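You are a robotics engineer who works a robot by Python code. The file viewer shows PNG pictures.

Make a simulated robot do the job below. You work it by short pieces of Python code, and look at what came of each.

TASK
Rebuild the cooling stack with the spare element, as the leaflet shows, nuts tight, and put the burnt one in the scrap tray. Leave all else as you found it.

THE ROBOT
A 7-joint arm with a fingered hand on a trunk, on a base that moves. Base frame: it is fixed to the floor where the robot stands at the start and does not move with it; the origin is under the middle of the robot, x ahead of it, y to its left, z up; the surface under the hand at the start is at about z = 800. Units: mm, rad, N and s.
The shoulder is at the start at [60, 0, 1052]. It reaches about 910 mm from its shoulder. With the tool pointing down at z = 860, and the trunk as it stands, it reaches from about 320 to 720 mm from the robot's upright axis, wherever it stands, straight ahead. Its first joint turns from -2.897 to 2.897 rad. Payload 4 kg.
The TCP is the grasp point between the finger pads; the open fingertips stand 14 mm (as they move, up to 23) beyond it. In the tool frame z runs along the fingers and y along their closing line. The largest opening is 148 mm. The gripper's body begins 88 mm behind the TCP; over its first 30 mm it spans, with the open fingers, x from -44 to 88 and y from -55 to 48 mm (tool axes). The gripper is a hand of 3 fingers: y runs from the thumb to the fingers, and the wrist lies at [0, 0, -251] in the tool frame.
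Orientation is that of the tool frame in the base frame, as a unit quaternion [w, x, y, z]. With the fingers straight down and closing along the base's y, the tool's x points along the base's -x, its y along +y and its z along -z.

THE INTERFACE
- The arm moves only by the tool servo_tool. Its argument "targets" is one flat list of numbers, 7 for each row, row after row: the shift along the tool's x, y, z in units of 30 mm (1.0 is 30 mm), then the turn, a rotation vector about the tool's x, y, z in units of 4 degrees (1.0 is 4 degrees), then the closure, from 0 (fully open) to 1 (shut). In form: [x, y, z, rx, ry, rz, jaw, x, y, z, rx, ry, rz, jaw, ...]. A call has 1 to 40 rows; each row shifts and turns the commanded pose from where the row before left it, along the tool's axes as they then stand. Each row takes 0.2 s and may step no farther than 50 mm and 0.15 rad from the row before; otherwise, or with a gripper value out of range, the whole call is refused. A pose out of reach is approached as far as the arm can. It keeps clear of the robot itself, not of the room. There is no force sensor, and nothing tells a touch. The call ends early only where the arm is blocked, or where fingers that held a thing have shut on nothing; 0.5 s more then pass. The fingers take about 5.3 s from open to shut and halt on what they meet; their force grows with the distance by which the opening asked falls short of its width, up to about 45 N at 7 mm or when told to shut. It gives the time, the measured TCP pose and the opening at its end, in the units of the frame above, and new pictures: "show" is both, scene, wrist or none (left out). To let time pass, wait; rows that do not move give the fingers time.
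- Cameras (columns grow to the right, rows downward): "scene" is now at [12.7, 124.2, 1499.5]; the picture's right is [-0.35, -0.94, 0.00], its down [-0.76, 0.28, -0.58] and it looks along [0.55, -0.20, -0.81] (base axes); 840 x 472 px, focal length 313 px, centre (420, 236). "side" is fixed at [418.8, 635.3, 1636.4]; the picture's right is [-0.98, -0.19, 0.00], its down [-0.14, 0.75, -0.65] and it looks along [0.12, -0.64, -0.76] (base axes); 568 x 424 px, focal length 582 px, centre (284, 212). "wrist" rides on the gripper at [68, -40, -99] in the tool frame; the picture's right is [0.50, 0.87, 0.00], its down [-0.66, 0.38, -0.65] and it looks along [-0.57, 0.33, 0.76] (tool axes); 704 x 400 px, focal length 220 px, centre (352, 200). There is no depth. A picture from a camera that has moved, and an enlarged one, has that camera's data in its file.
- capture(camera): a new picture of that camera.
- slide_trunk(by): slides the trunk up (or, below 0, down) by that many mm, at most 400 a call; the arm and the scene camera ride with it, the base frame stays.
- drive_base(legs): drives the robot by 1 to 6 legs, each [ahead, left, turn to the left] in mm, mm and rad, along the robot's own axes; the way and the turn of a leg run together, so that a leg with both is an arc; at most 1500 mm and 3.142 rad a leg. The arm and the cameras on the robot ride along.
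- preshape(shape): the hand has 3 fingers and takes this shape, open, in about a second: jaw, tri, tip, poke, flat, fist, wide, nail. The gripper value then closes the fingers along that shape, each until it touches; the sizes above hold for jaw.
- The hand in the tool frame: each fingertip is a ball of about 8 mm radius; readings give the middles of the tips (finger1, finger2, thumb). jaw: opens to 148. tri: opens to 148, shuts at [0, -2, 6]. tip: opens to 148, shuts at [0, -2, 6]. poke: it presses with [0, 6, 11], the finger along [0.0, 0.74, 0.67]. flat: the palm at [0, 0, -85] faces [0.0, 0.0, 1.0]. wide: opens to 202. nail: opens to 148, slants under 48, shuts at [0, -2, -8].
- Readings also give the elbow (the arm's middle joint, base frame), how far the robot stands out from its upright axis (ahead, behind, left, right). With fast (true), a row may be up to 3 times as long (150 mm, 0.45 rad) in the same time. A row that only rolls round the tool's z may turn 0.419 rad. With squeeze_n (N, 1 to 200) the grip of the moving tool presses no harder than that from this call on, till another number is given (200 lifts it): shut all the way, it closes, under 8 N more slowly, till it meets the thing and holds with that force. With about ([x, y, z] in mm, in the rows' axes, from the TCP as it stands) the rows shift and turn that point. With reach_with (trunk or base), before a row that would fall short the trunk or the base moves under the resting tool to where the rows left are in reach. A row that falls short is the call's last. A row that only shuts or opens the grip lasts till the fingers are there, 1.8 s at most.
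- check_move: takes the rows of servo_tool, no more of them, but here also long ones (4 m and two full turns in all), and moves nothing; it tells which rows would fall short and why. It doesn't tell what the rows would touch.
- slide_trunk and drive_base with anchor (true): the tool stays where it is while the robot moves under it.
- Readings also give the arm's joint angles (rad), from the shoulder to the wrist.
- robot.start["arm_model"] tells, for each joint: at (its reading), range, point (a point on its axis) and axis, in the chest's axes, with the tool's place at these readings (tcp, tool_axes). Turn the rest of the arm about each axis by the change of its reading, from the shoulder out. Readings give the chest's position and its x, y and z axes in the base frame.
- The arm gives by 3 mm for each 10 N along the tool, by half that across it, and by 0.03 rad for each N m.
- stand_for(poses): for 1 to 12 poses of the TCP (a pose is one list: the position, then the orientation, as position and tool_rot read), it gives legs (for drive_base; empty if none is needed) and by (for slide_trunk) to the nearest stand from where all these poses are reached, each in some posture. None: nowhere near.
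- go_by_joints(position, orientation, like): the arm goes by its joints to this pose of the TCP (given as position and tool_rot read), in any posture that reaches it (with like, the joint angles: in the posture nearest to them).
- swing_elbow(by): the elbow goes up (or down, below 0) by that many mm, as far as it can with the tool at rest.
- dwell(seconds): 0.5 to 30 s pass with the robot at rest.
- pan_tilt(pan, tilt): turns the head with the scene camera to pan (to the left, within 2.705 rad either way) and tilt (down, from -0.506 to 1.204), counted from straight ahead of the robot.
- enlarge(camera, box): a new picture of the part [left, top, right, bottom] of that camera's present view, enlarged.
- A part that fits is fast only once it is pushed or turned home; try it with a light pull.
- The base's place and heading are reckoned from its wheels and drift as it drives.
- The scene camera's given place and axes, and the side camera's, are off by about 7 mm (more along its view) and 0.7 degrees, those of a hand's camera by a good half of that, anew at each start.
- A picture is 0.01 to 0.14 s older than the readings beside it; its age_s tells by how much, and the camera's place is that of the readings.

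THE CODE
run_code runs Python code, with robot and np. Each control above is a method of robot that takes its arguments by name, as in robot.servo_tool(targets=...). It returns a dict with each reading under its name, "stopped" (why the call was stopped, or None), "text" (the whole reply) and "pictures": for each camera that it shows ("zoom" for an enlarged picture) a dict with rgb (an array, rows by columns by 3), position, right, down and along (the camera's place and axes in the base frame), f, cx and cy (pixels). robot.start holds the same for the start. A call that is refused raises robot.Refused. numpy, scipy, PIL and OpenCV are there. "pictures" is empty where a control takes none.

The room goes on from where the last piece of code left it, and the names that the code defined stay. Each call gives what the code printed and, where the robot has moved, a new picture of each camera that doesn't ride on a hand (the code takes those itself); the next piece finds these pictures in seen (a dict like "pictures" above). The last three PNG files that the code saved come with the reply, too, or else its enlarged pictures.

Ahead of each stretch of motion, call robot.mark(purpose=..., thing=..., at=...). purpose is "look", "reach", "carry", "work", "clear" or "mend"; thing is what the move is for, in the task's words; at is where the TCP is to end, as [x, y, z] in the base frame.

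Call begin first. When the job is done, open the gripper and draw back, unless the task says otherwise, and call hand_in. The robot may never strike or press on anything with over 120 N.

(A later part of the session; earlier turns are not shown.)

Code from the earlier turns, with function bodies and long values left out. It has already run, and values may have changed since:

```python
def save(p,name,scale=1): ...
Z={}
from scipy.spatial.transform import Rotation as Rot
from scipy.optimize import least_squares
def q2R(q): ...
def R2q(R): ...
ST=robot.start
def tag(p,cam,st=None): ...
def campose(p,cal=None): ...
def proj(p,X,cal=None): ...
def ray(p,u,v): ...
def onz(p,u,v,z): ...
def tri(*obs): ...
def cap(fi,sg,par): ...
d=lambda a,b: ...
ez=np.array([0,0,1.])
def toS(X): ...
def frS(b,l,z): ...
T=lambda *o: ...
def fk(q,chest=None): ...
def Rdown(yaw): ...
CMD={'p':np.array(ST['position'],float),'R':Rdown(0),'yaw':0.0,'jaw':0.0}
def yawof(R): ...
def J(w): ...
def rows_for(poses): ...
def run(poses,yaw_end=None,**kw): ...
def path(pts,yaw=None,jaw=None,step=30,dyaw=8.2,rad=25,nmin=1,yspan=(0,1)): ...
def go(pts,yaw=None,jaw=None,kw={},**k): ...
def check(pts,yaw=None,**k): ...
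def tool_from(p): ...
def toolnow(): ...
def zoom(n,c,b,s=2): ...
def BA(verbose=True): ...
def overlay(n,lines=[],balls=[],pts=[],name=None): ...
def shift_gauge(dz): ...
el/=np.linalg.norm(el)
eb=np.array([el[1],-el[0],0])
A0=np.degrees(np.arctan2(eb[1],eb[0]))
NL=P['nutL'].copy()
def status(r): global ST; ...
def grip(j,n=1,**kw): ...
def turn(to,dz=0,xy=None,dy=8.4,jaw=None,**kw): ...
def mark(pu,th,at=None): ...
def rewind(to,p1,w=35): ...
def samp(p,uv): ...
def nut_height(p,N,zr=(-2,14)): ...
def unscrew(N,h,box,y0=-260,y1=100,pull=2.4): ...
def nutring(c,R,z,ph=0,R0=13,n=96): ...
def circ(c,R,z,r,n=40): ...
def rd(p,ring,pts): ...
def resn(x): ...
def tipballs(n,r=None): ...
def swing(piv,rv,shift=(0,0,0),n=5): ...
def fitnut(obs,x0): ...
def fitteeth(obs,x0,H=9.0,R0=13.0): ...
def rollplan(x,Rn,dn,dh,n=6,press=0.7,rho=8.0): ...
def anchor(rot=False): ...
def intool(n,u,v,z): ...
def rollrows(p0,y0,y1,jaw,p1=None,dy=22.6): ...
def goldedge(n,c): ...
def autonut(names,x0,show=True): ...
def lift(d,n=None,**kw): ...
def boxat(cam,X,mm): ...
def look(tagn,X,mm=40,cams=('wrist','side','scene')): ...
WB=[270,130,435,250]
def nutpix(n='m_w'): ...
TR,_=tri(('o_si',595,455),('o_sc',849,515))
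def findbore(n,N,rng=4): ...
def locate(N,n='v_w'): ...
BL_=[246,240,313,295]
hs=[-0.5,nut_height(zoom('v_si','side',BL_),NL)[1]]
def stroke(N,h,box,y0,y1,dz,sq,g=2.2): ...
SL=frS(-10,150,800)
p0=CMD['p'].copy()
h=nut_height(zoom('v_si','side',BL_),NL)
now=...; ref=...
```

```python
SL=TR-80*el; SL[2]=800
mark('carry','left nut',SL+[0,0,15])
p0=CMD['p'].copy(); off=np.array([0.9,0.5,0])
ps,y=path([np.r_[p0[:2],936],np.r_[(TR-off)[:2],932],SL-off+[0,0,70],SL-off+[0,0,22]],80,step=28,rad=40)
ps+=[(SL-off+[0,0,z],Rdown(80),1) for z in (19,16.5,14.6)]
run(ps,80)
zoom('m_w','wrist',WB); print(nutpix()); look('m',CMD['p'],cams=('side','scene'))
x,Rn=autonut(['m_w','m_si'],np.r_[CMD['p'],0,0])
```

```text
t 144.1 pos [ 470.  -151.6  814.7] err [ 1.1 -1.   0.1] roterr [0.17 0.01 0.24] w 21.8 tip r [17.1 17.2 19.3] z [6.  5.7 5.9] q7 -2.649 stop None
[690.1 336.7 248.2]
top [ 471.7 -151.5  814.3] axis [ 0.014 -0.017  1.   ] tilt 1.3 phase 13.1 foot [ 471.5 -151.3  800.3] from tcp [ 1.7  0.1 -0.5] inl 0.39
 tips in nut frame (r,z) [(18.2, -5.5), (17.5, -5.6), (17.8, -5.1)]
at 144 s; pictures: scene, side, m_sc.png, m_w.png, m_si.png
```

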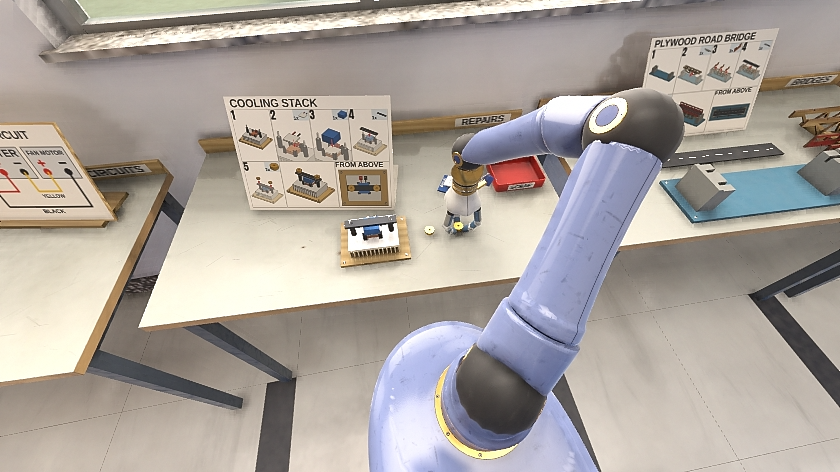

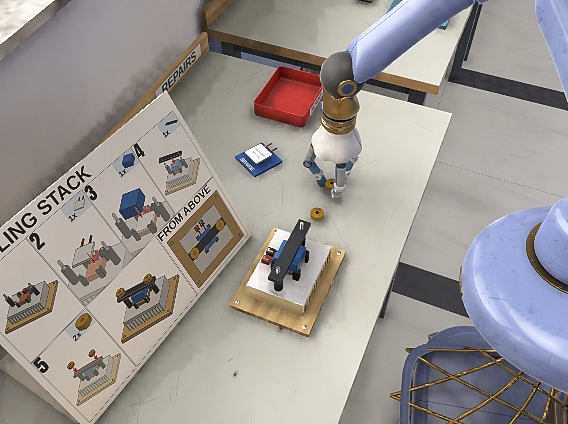

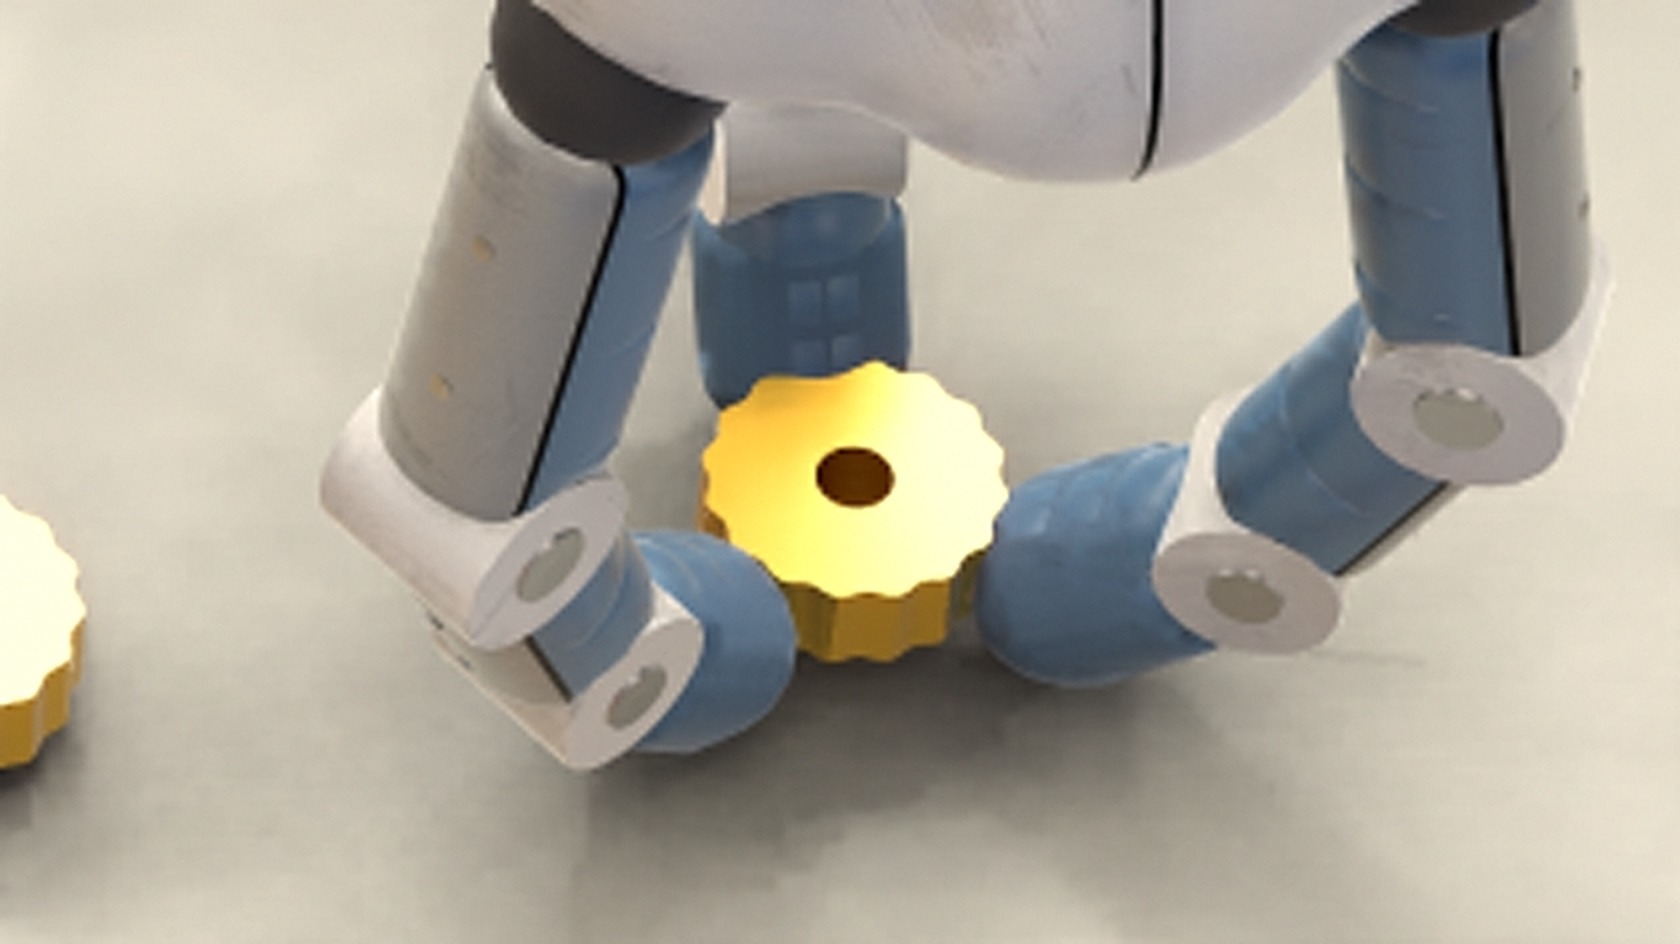

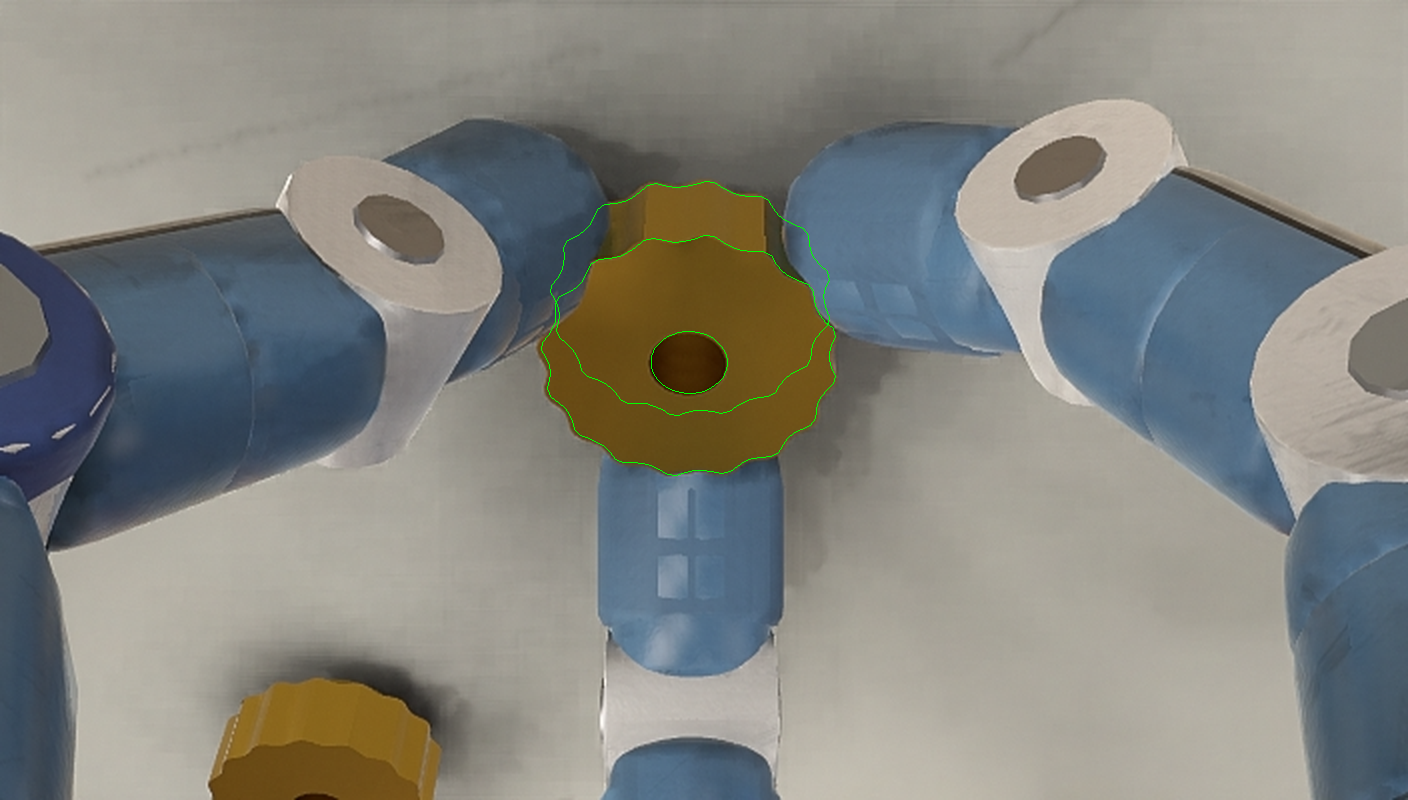

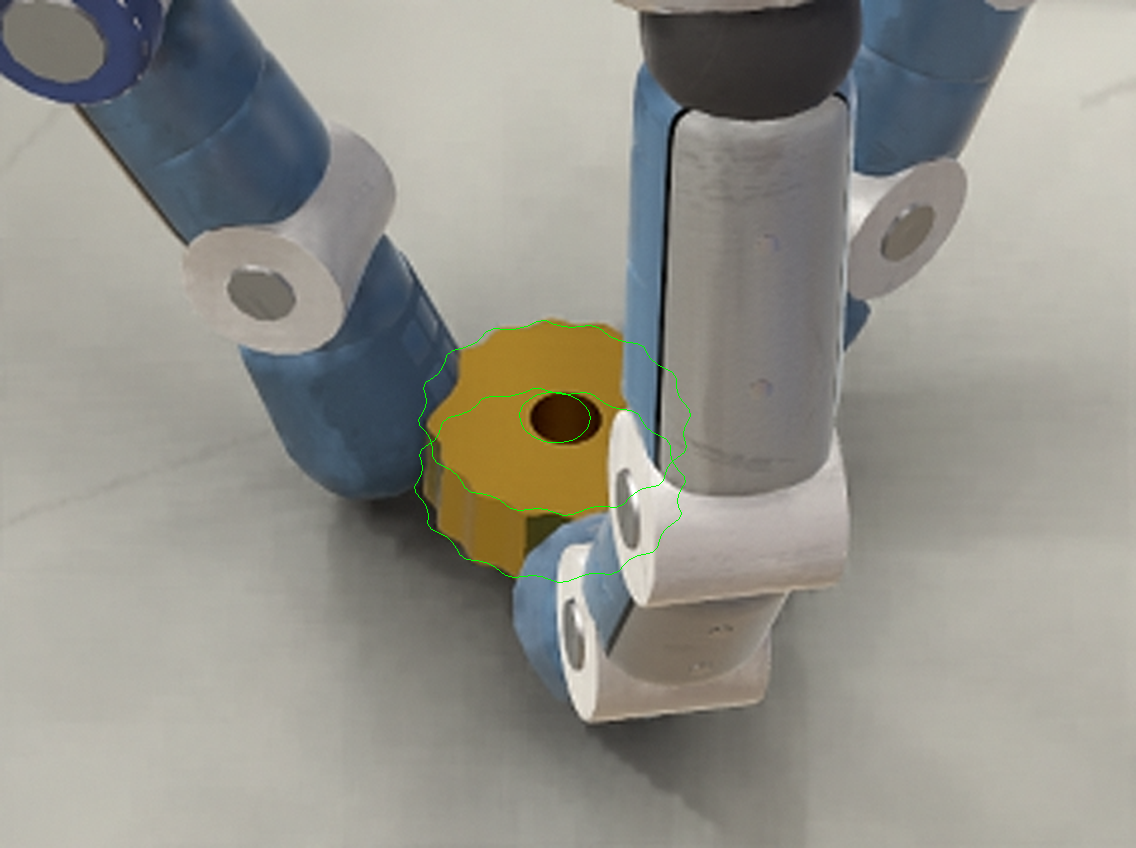

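```python
CMD['p']=CMD['p']+[0.4,-0.6,0]
mark('clear','left nut',CMD['p']+[0,0,40])
grip(J(38))
YB=90+A0
mark('reach','clamp bar',frS(-5.8,0,893.5))
go([np.r_[CMD['p'][:2],925],frS(-5.8,0,945),frS(-5.8,0,912)],YB,J(48),rad=35,step=35)
def seg(a,b,st=2.0):
    a,b=np.array(a,float),np.array(b,float); n=max(2,int(np.linalg.norm(b-a)/st)); t=(np.arange(n)+.5)/n
    return a+(b-a)*t[:,None],np.tile((b-a)/np.linalg.norm(b-a),(n,1))
def rect(hb,hl,z,b0=0,l0=0): return [frS(b0+sb*hb,l0+sl*hl,z) for sb,sl in ((1,1),(1,-1),(-1,-1),(-1,1),(1,1))]
def edges(polys,st=2.0):
    S=[seg(L[i],L[i+1],st) for L in polys for i in range(len(L)-1)]; return np.vstack([s[0] for s in S]),np.vstack([s[1] for s in S])
def escore(p,X,T,w):
    uv=proj(p,X); t=proj(p,X+0.2*T)-uv; t/=np.linalg.norm(t,axis=-1,keepdims=True); nn=np.stack([-t[...,1],t[...,0]],-1)
    H,W=p['rgb'].shape[:2]; ok=(uv[...,0]>0)&(uv[...,1]>0)&(uv[...,0]<W*p['s'])&(uv[...,1]<H*p['s'])
    g=np.abs(samp(p,uv+w*nn)-samp(p,uv-w*nn)).sum(-1); return (np.sqrt(np.minimum(g,200))*ok).mean(-1)
def align(n,polys,rng=3.0):
    p=Z[n]; X,T=edges(polys); c=np.zeros(3)
    for r_,st,w in ((rng,rng/4,4),(0.8,0.2,2),(0.3,0.1,1.2)):
        g=np.arange(-r_,r_+1e-6,st); G=np.stack(np.meshgrid(g,g,g),-1).reshape(-1,3)+c
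        sc=escore(p,X[None]+G[:,None],T[None],w); c=G[np.argmax(sc)]
    return c
SINK=[rect(49.5,63.65,842.7)]; BLK=[rect(19.5,19.5,879.4)]; BAR=[rect(11,63.5,887.6)]; BOARD=[rect(70,90,809.6)]
def wlocate(polys,box=[170,40,535,300],n='v_w',apply=True,show=[]):
    zoom(n,'wrist',box); c=align(n,polys); p=Z[n]; p['position']=np.array(p['position'])-c; p['tcp']=p['tcp']-c
    e=p['tcp']-CMD['p']; print('  seen: hand',p['tcp'].round(1),'S',toS(p['tcp']),'corr',e.round(1),'vs reading',(-c).round(1))
    if apply: CMD['p']=p['tcp'].copy()
    overlay(n,lines=polys+show); return e
look('m',SL+[0,0,13],60,cams=('side','scene'))
wlocate(SINK+BLK,apply=False,show=BAR+BOARD)
```

```text
t 145.4 pos [ 470.1 -151.6  814.5] err [ 0.7 -0.4 -0.1] roterr [ 0.17 -0.    0.23] w 36.7 tip r [26.4 26.5 26.7] z [6.2 6.5 6.5] q7 -2.649 stop None
t 148.7 pos [506.4  75.3 912.1] err [-0.9 -0.7  0.1] roterr [-0.28 -0.21  0.32] w 46.6 tip r [31.4 31.9 31.6] z [6.2 6.  5.9] q7 -2.225 stop None
  seen: hand [506.4  76.8 910.9] S [ -6.9   0.6 910.9] corr [-0.9  0.8 -1.1] vs reading [ 0.   1.5 -1.2]
at 149 s; pictures: scene, side, m_si.png, m_sc.png, v_w.png
```

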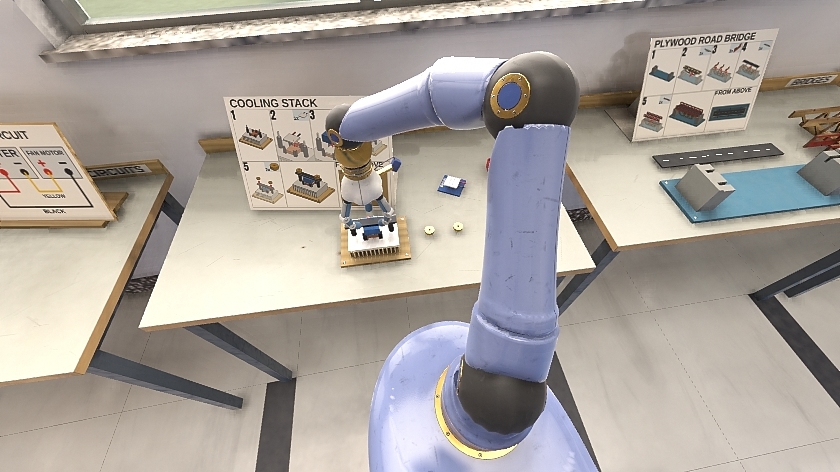

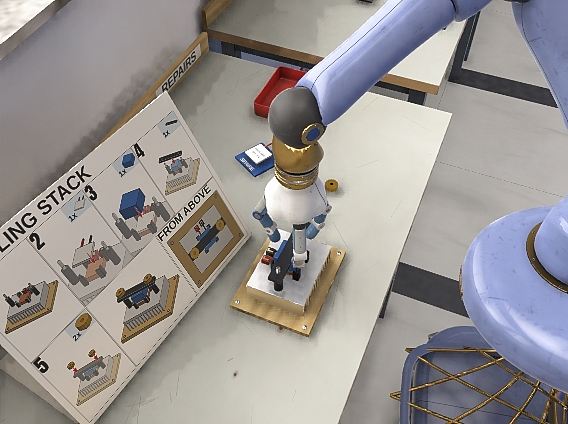

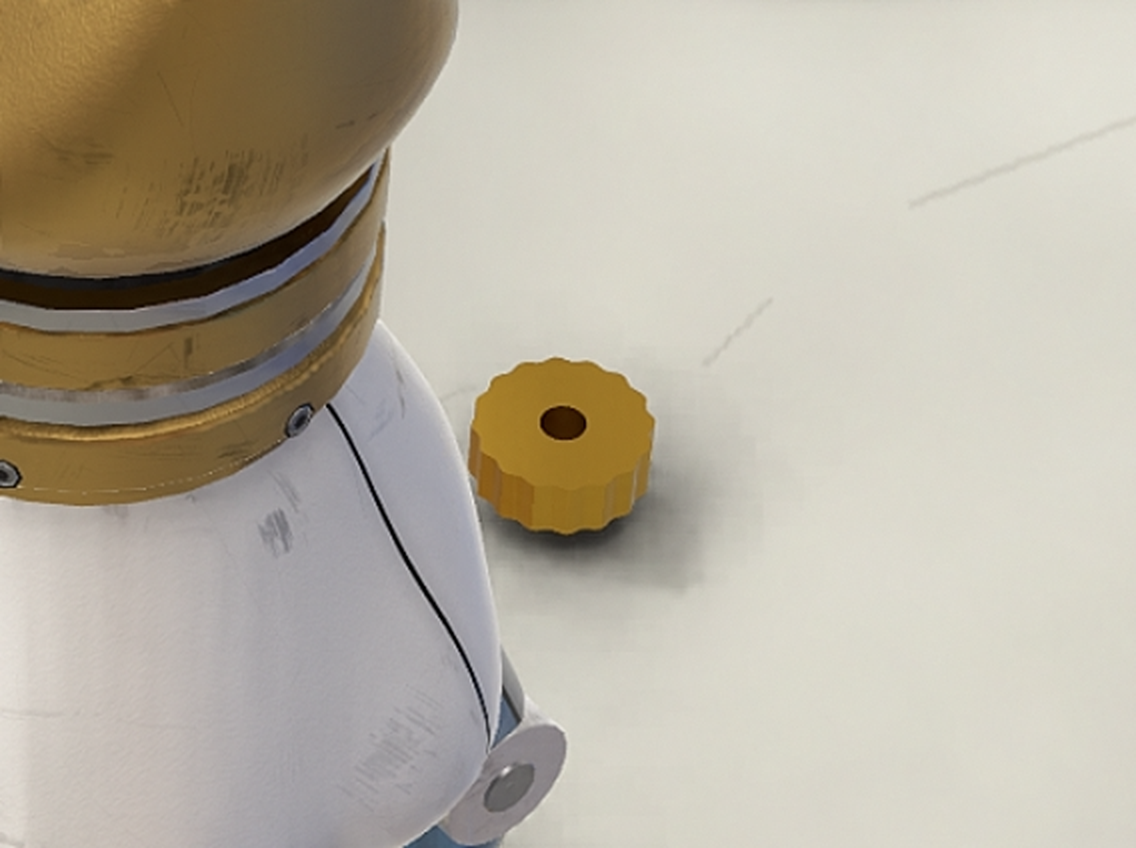

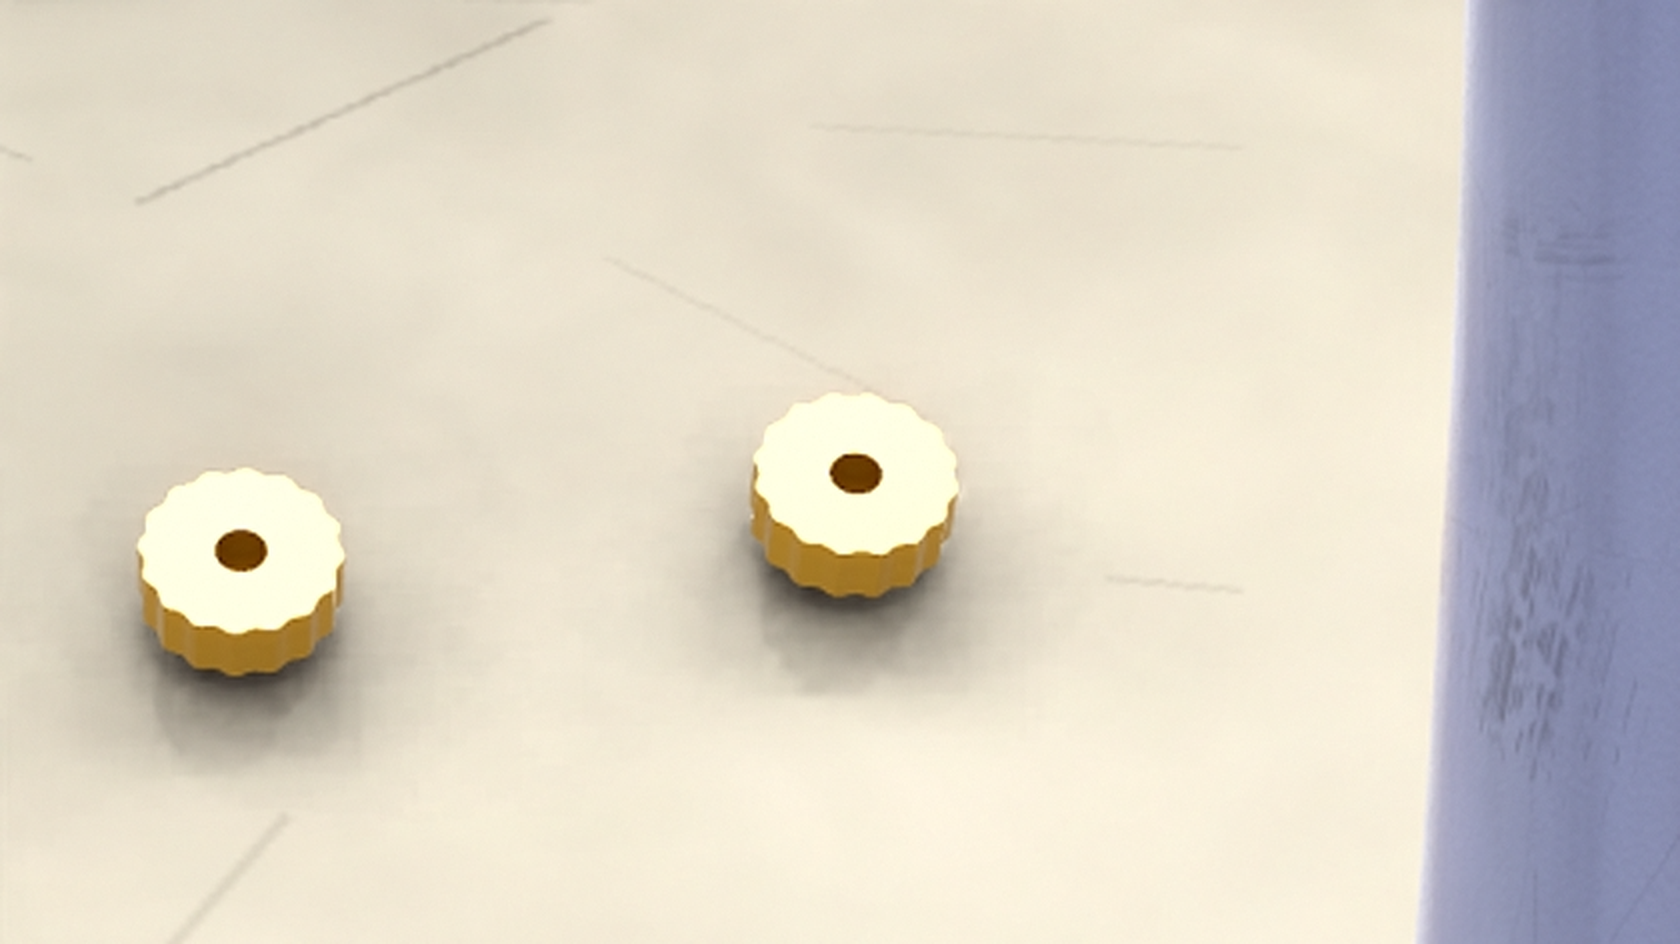

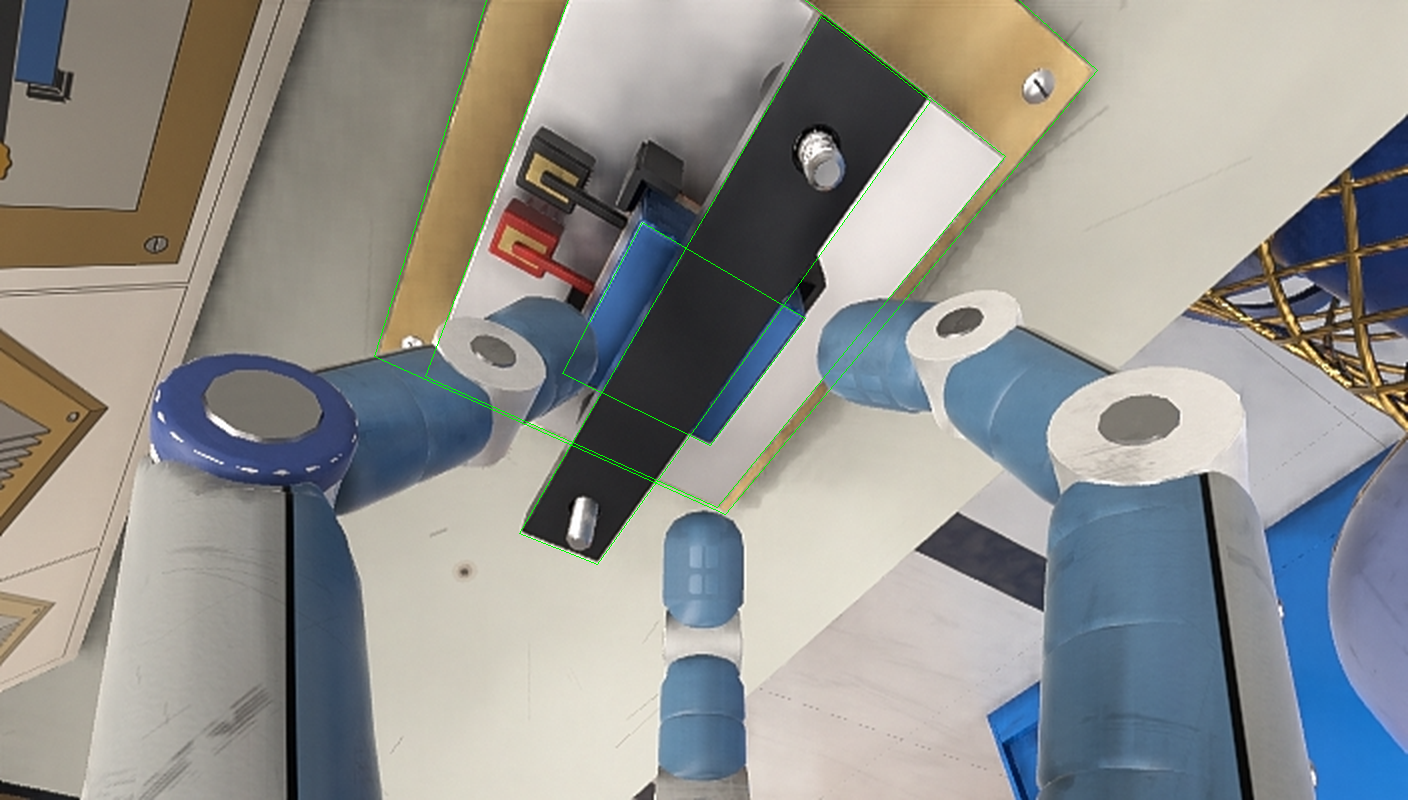

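```python
TL,_=tri(('m_si',564,422),('m_sc',856,473)); print(TL,_,onz('m_sc',241,550,813.1))
CMD['p']=CMD['p']+[-0.9,0.6,-0.7]
go([frS(-6,0,893.2)],step=6); print(ST['fingertips'])
grip(1,2,squeeze_n=9); print(ST['fingertips'])
wlocate(SINK+BLK+BOARD,apply=False,show=BAR,n='u_w')
mark('carry','clamp bar',(TL+TR)/2+[0,0,14])
lift(4,3); print(ST['fingertips'])
wlocate(SINK+BLK+BOARD,apply=False,show=BAR)
look('m',frS(0,0,885),55,cams=('scene',))
print(align('v_w',[rect(11,63.5,890)],4))
```

```text
[ 470.871 -150.637  813.415] [0.03, 0.03] [488.02  -73.288 813.1  ]
t 149.9 pos [506.8  76.4 892.9] err [-0.3  0.4 -0.3] roterr [-0.18 -0.27  0.29] w 46.6 tip r [31.4 31.9 31.6] z [6.2 6.  5.9] q7 -2.208 stop None
[[27.5, 15.2, 6.2], [-27.7, 15.9, 6.0], [-0.4, -31.6, 5.9]]
t 151.2 pos [508.   74.5 893.8] err [ 0.9 -1.6  0.6] roterr [-0.21 -0.29  0.33] w 30.4 tip r [25.5 26.1 23.7] z [7.4 7.3 5.8] q7 -2.21 stop None
[[21.8, 13.3, 7.4], [-22.6, 13.1, 7.3], [0.0, -23.7, 5.8]]
  seen: hand [507.6  75.1 895. ] S [ -5.3  -0.8 895. ] corr [ 0.5 -1.   1.8] vs reading [-0.4  0.7  1.2]
t 152.1 pos [507.9  74.9 896.7] err [ 0.8 -1.2 -0.5] roterr [-0.2  -0.3   0.28] w 30.4 tip r [25.5 26.1 23.7] z [7.4 7.3 5.8] q7 -2.213 stop None
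[[21.8, 13.3, 7.4], [-22.6, 13.1, 7.3], [0.0, -23.7, 5.8]]
  seen: hand [507.6  75.1 897.4] S [ -5.3  -0.8 897.4] corr [ 0.5 -1.   0.2] vs reading [-0.3  0.2  0.7]
[ 0.4 -1.   0.5]
at 152 s; pictures: scene, side, u_w.png, v_w.png, m_sc.png
```

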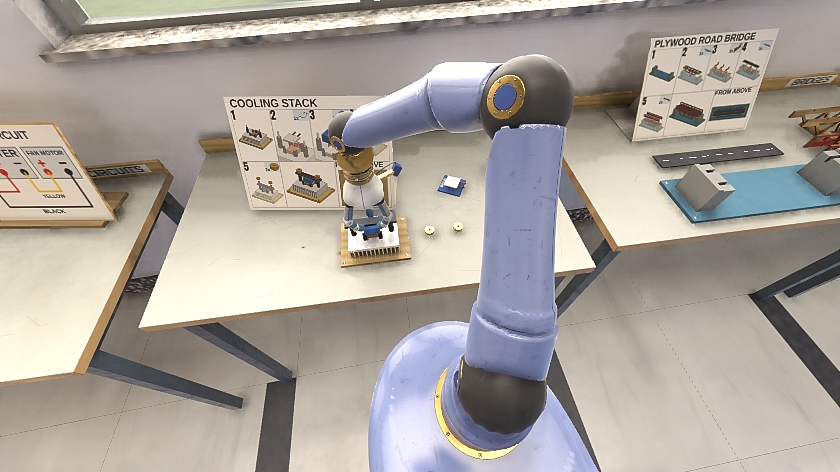

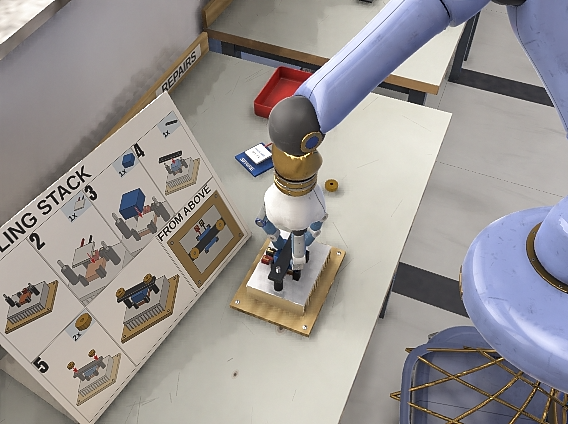

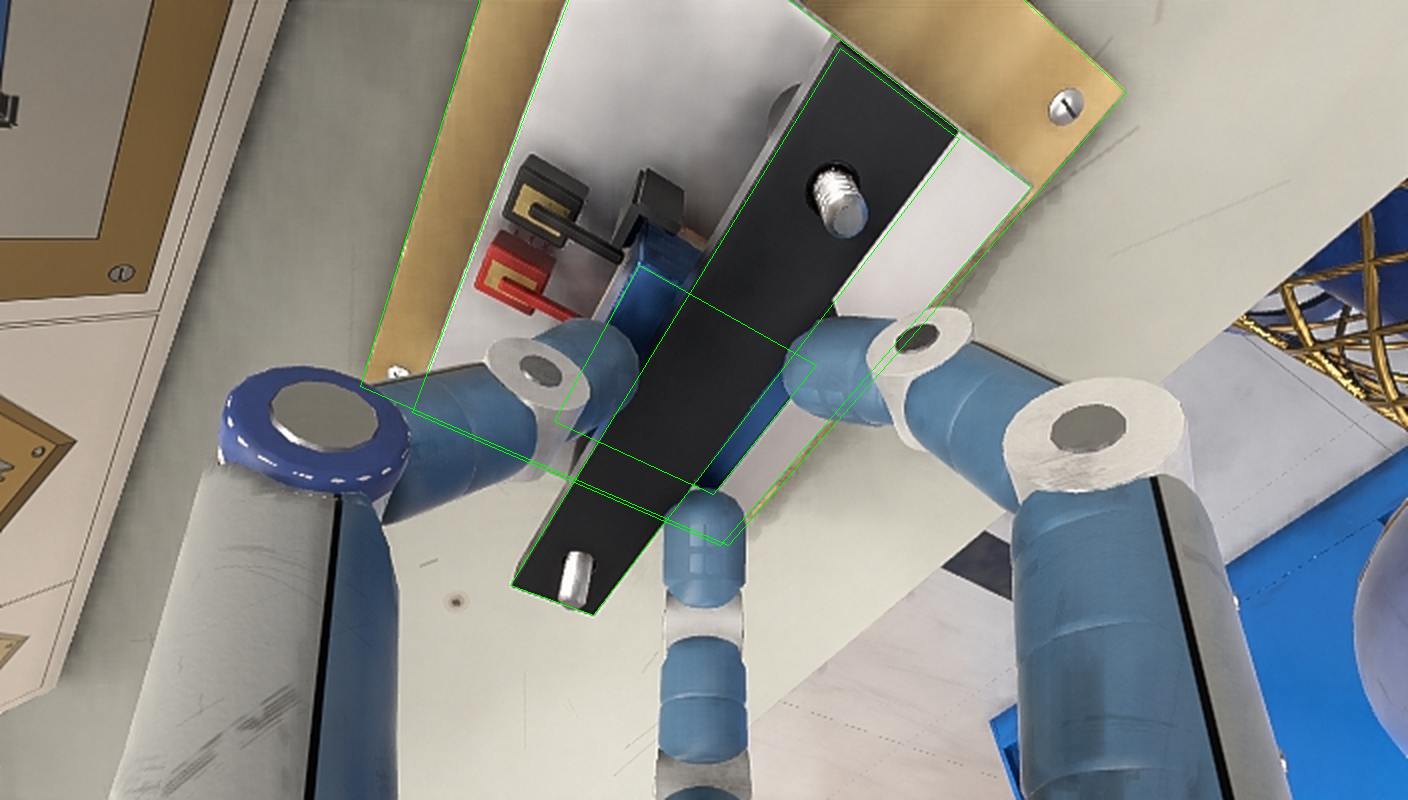

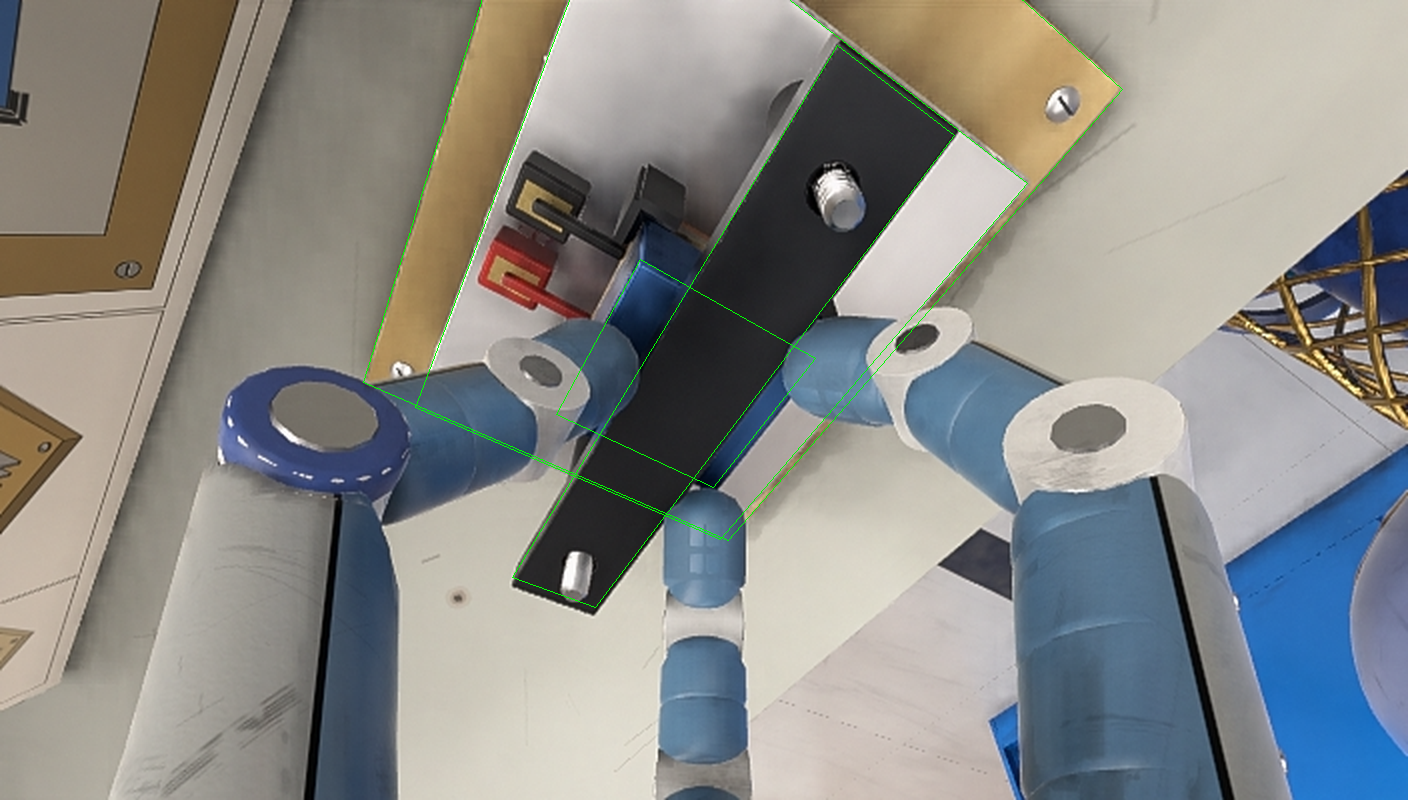

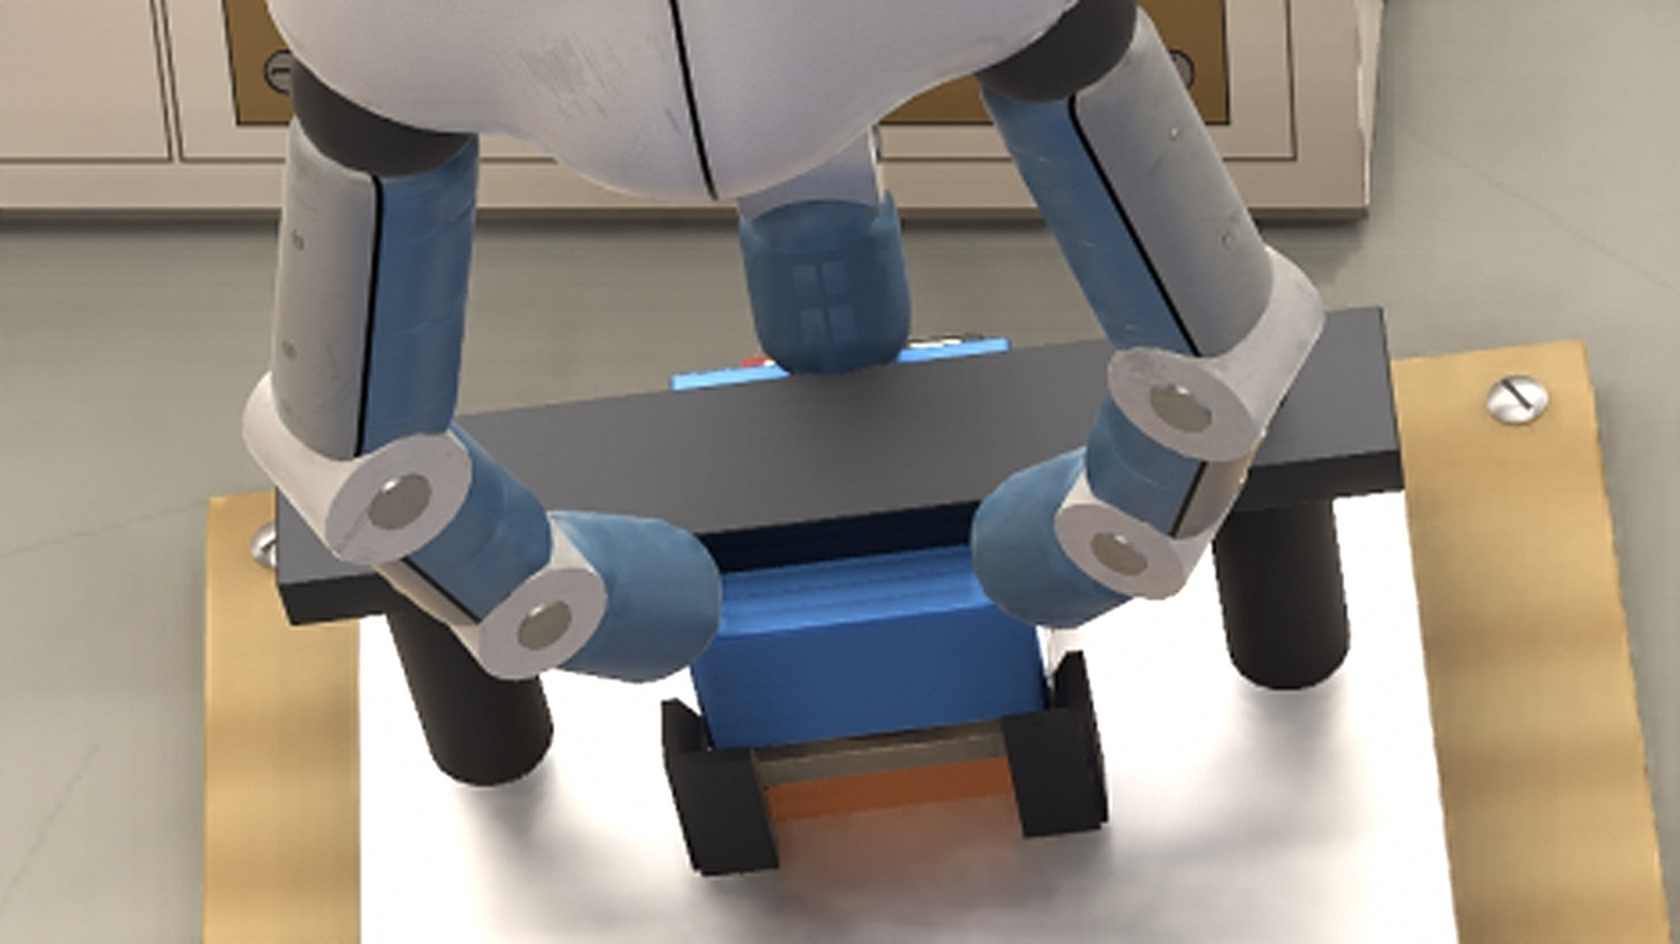

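```python
def efit(views,polys,c0,R0,dof=(0,1,2,3,4,5),srch=(12,7,4,2.5),st=1.5,prior=None):
    """rigid fit of model edges (object frame) to picture edges; views: names or (name,polys)"""
    c=np.array(c0,float); R=np.array(R0); dof=list(dof); V=[(Z[v],edges(polys,st)) if isinstance(v,str) else (Z[v[0]],edges(v[1],st)) for v in views]
    for s_ in srch:
        M=[]
        for p,(X,T) in V:
            W=c+X@R.T; uv=proj(p,W); t=proj(p,W+0.2*T@R.T)-uv; t/=np.linalg.norm(t,axis=1,keepdims=True); nn=np.stack([-t[:,1],t[:,0]],1)
            o=np.arange(-s_,s_+.01,0.25); Q=uv[:,None]+o[None,:,None]*nn[:,None]; g=0
            for k in (-2,0,2): g=g+(samp(p,Q+k*t[:,None]+1.5*nn[:,None])-samp(p,Q+k*t[:,None]-1.5*nn[:,None]))/3
            g=np.abs(g).sum(-1); j=np.argmax(g*np.exp(-0.5*(o/s_)**2),1); gm=g[np.arange(len(j)),j]; H_,W_=p['rgb'].shape[:2]
            ok=(gm>25)&(j>0)&(j<len(o)-1)&(uv[:,0]>5)&(uv[:,1]>5)&(uv[:,0]<W_*p['s']-5)&(uv[:,1]<H_*p['s']-5)
            M.append((p,X[ok],Q[np.arange(len(j)),j][ok],nn[ok]))
        def res(y):
            x=np.zeros(6); x[dof]=y; Rr=Rot.from_rotvec(x[3:]).as_matrix()@R
            return np.concatenate([((proj(p,c+x[:3]+X@Rr.T)-q)*nn).sum(1) for p,X,q,nn in M]+[x[:3]*0.1,x[3:]*3])
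        s=least_squares(res,np.zeros(len(dof)),loss='cauchy',f_scale=max(0.7,s_/4),x_scale=np.array([1,1,1,.02,.02,.02])[dof]); x=np.zeros(6); x[dof]=s.x
        c=c+x[:3]; R=Rot.from_rotvec(x[3:]).as_matrix()@R
    print('  fit S',toS(c),'base',c.round(1),'rot(b,l,z)',np.degrees(Rot.from_matrix(RS.T@R).as_rotvec()).round(1),'inl',int((np.abs(s.fun)<1.2).sum()),'/',len(s.fun))
    return c,R
RS=np.array([eb,el,ez]).T
def orect(hb,hl,z): return [np.array([sb*hb,sl*hl,z],float) for sb,sl in ((1,1),(1,-1),(-1,-1),(-1,1),(1,1))]
BARM=[orect(11,63.6,0),[np.array([11,-63.6,-8.]),np.array([11,63.6,-8.])]]
HOLES=[list(circ(np.array([0,s*48,0.]),np.eye(3),0,4,24)) for s in (1,-1)]
def place(polys,c,R): return [c+np.array(L)@R.T for L in polys]
def inhand(n,c,R): p=Z[n]; return p['Rt'].T@(c-p['tcp']),p['Rt'].T@R
def fromhand(n,h): p=Z[n]; return p['tcp']+p['Rt']@h[0],p['Rt']@h[1]
c,R=efit(['u_w'],BARM,frS(0,0,887.6),RS); print(inhand('u_w',c,R)[0])
c,R=efit(['v_w'],BARM,frS(0,0,890),RS); HB=inhand('v_w',c,R); print(HB[0])
lift(11,5); print(ST['fingertips'])
wlocate(SINK+BOARD,apply=False); c,R=efit(['v_w'],BARM,*fromhand('v_w',HB)); print(inhand('v_w',c,R)[0]); overlay('v_w',lines=place(BARM+HOLES,c,R)+BLK)
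look('m',frS(0,0,890),55,cams=('scene',))
```

```text
fit S [  0.2  -0.9 885.5] base [512.9  73.8 885.5] rot(b,l,z) [ 3.6 11.2 -0.7] inl 186 / 232
[ 0.054 -5.467  9.529]
  fit S [  0.2  -0.9 888.1] base [513.   73.8 888.1] rot(b,l,z) [ 3.9 11.1 -0.8] inl 190 / 230
[ 0.074 -5.494  9.377]
t 153.4 pos [509.   76.3 909.4] err [1.9 0.2 1.2] roterr [-0.13 -0.23  0.28] w 30.4 tip r [25.5 26.1 23.7] z [7.4 7.3 5.8] q7 -2.227 stop None
[[21.8, 13.3, 7.4], [-22.6, 13.1, 7.3], [0.0, -23.7, 5.8]]
  seen: hand [508.2  75.4 909.4] S [ -4.8  -0.4 909.4] corr [ 1.1 -0.7  1.2] vs reading [-0.7 -0.9 -0. ]
  fit S [  0.8  -0.4 900.2] base [513.6  74.1 900.2] rot(b,l,z) [ 3.7 11.2 -0.8] inl 186 / 231
[ 0.054 -5.545  9.242]
at 153 s; pictures: scene, side, v_w.png, m_sc.png
```

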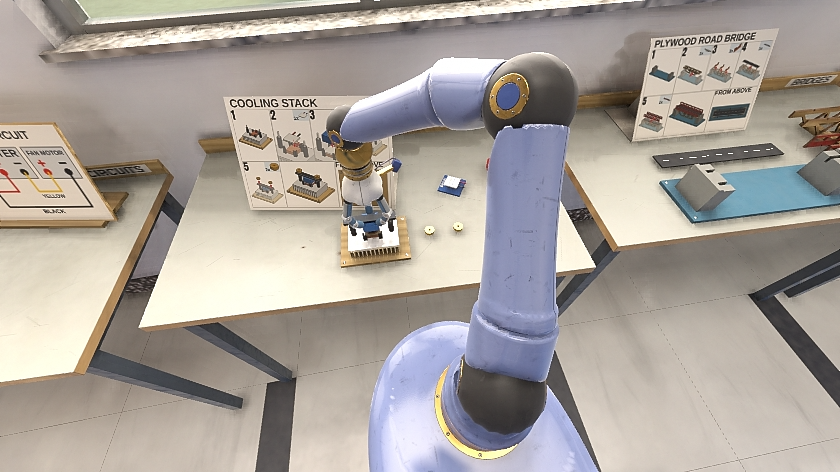

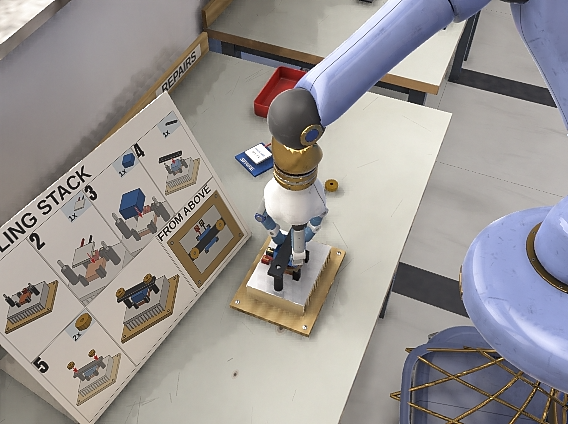

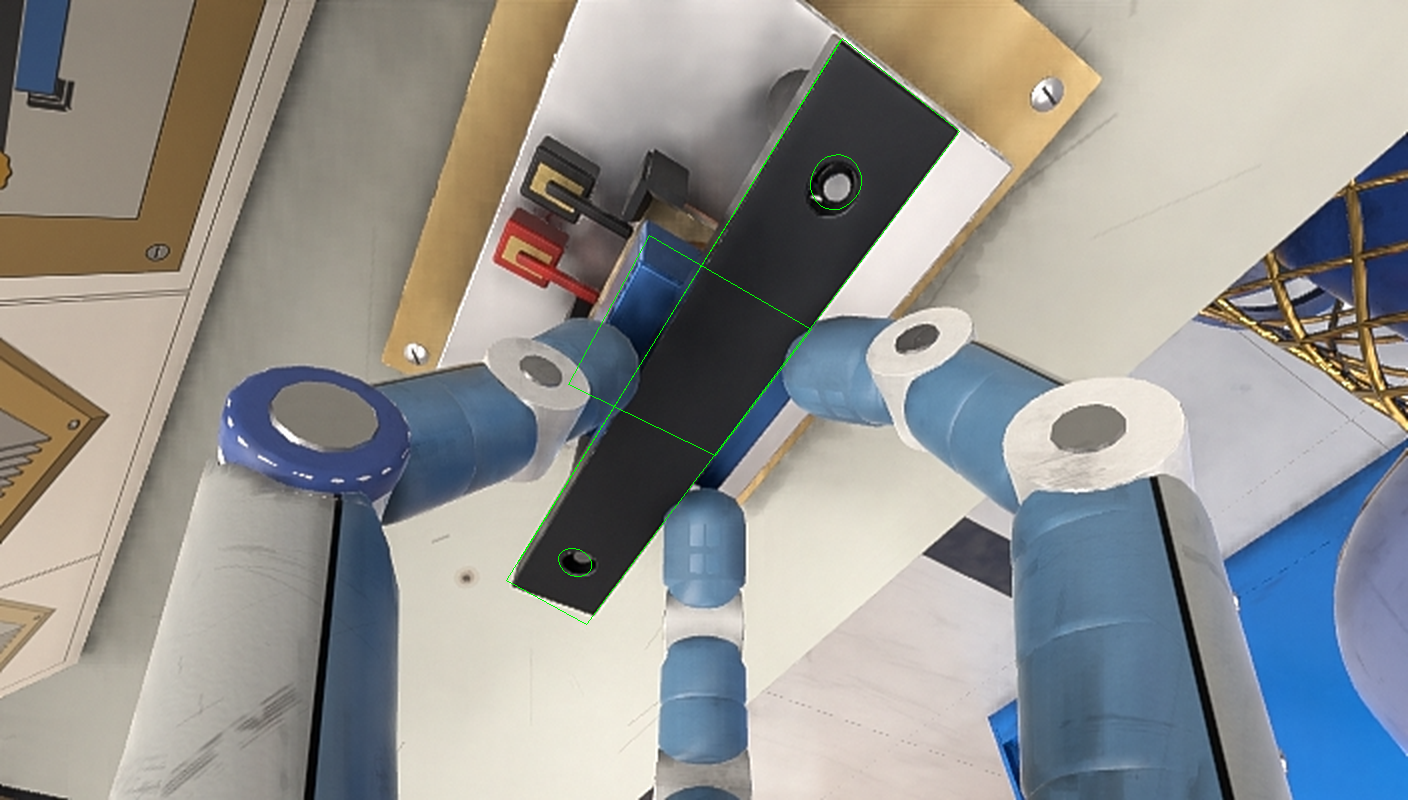

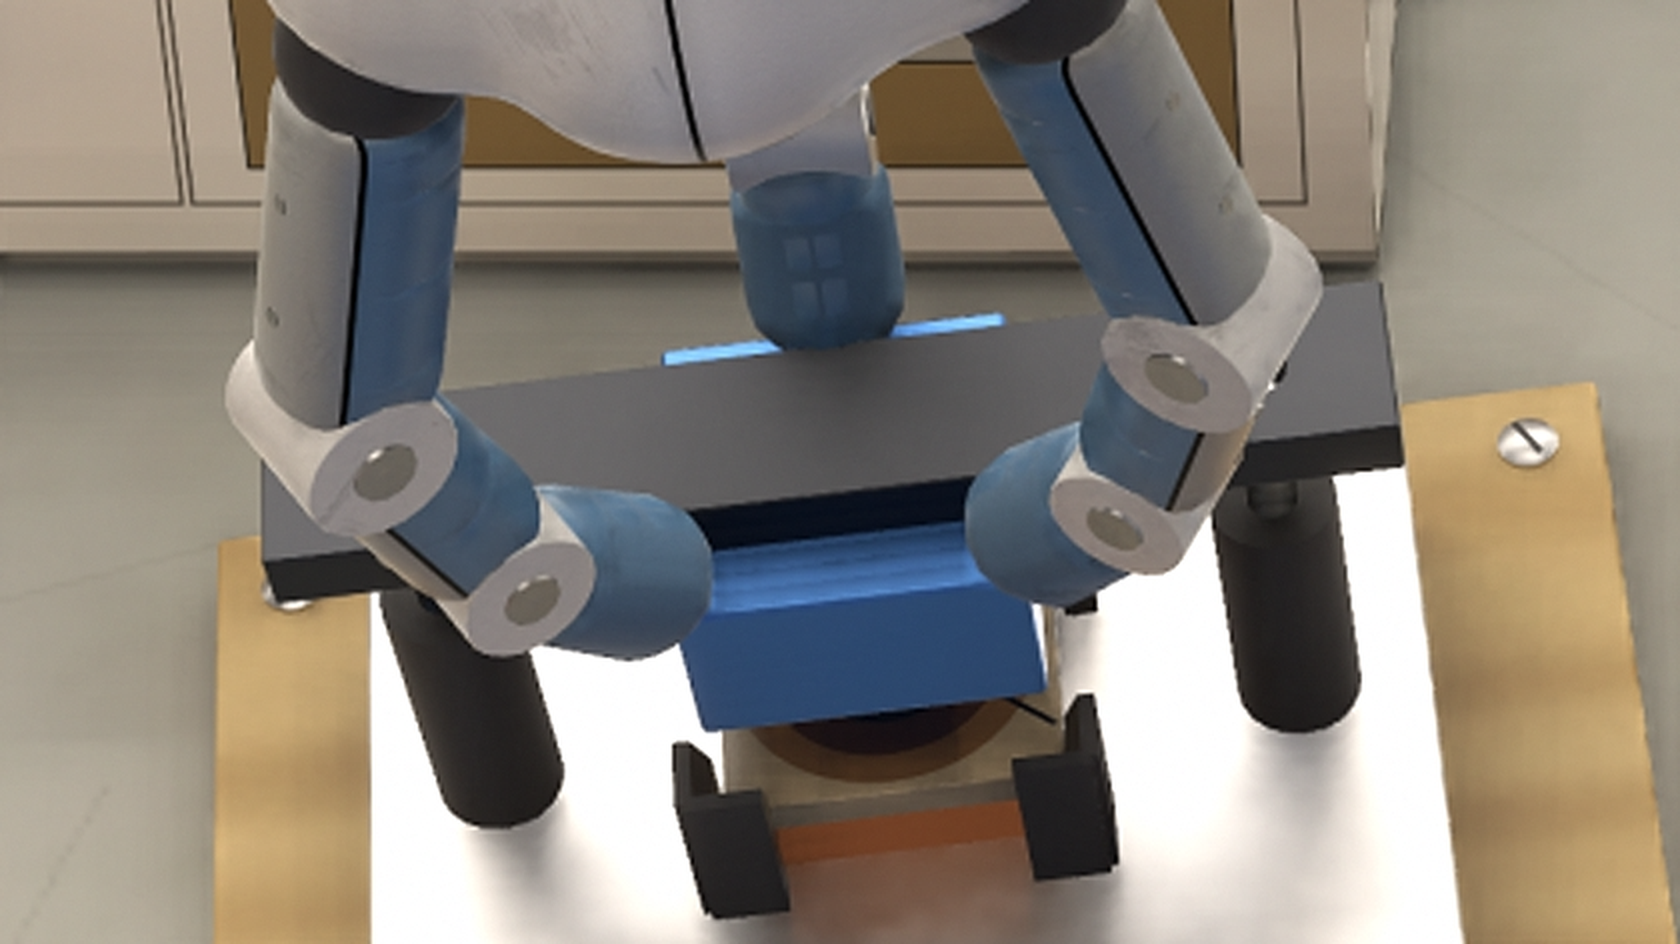

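```python
look('m',frS(0,0,893),36,cams=('side','scene')); zoom('m_w','wrist',[270,110,435,240])
```

```text
at 153 s; pictures: m_si.png, m_sc.png, m_w.png
```

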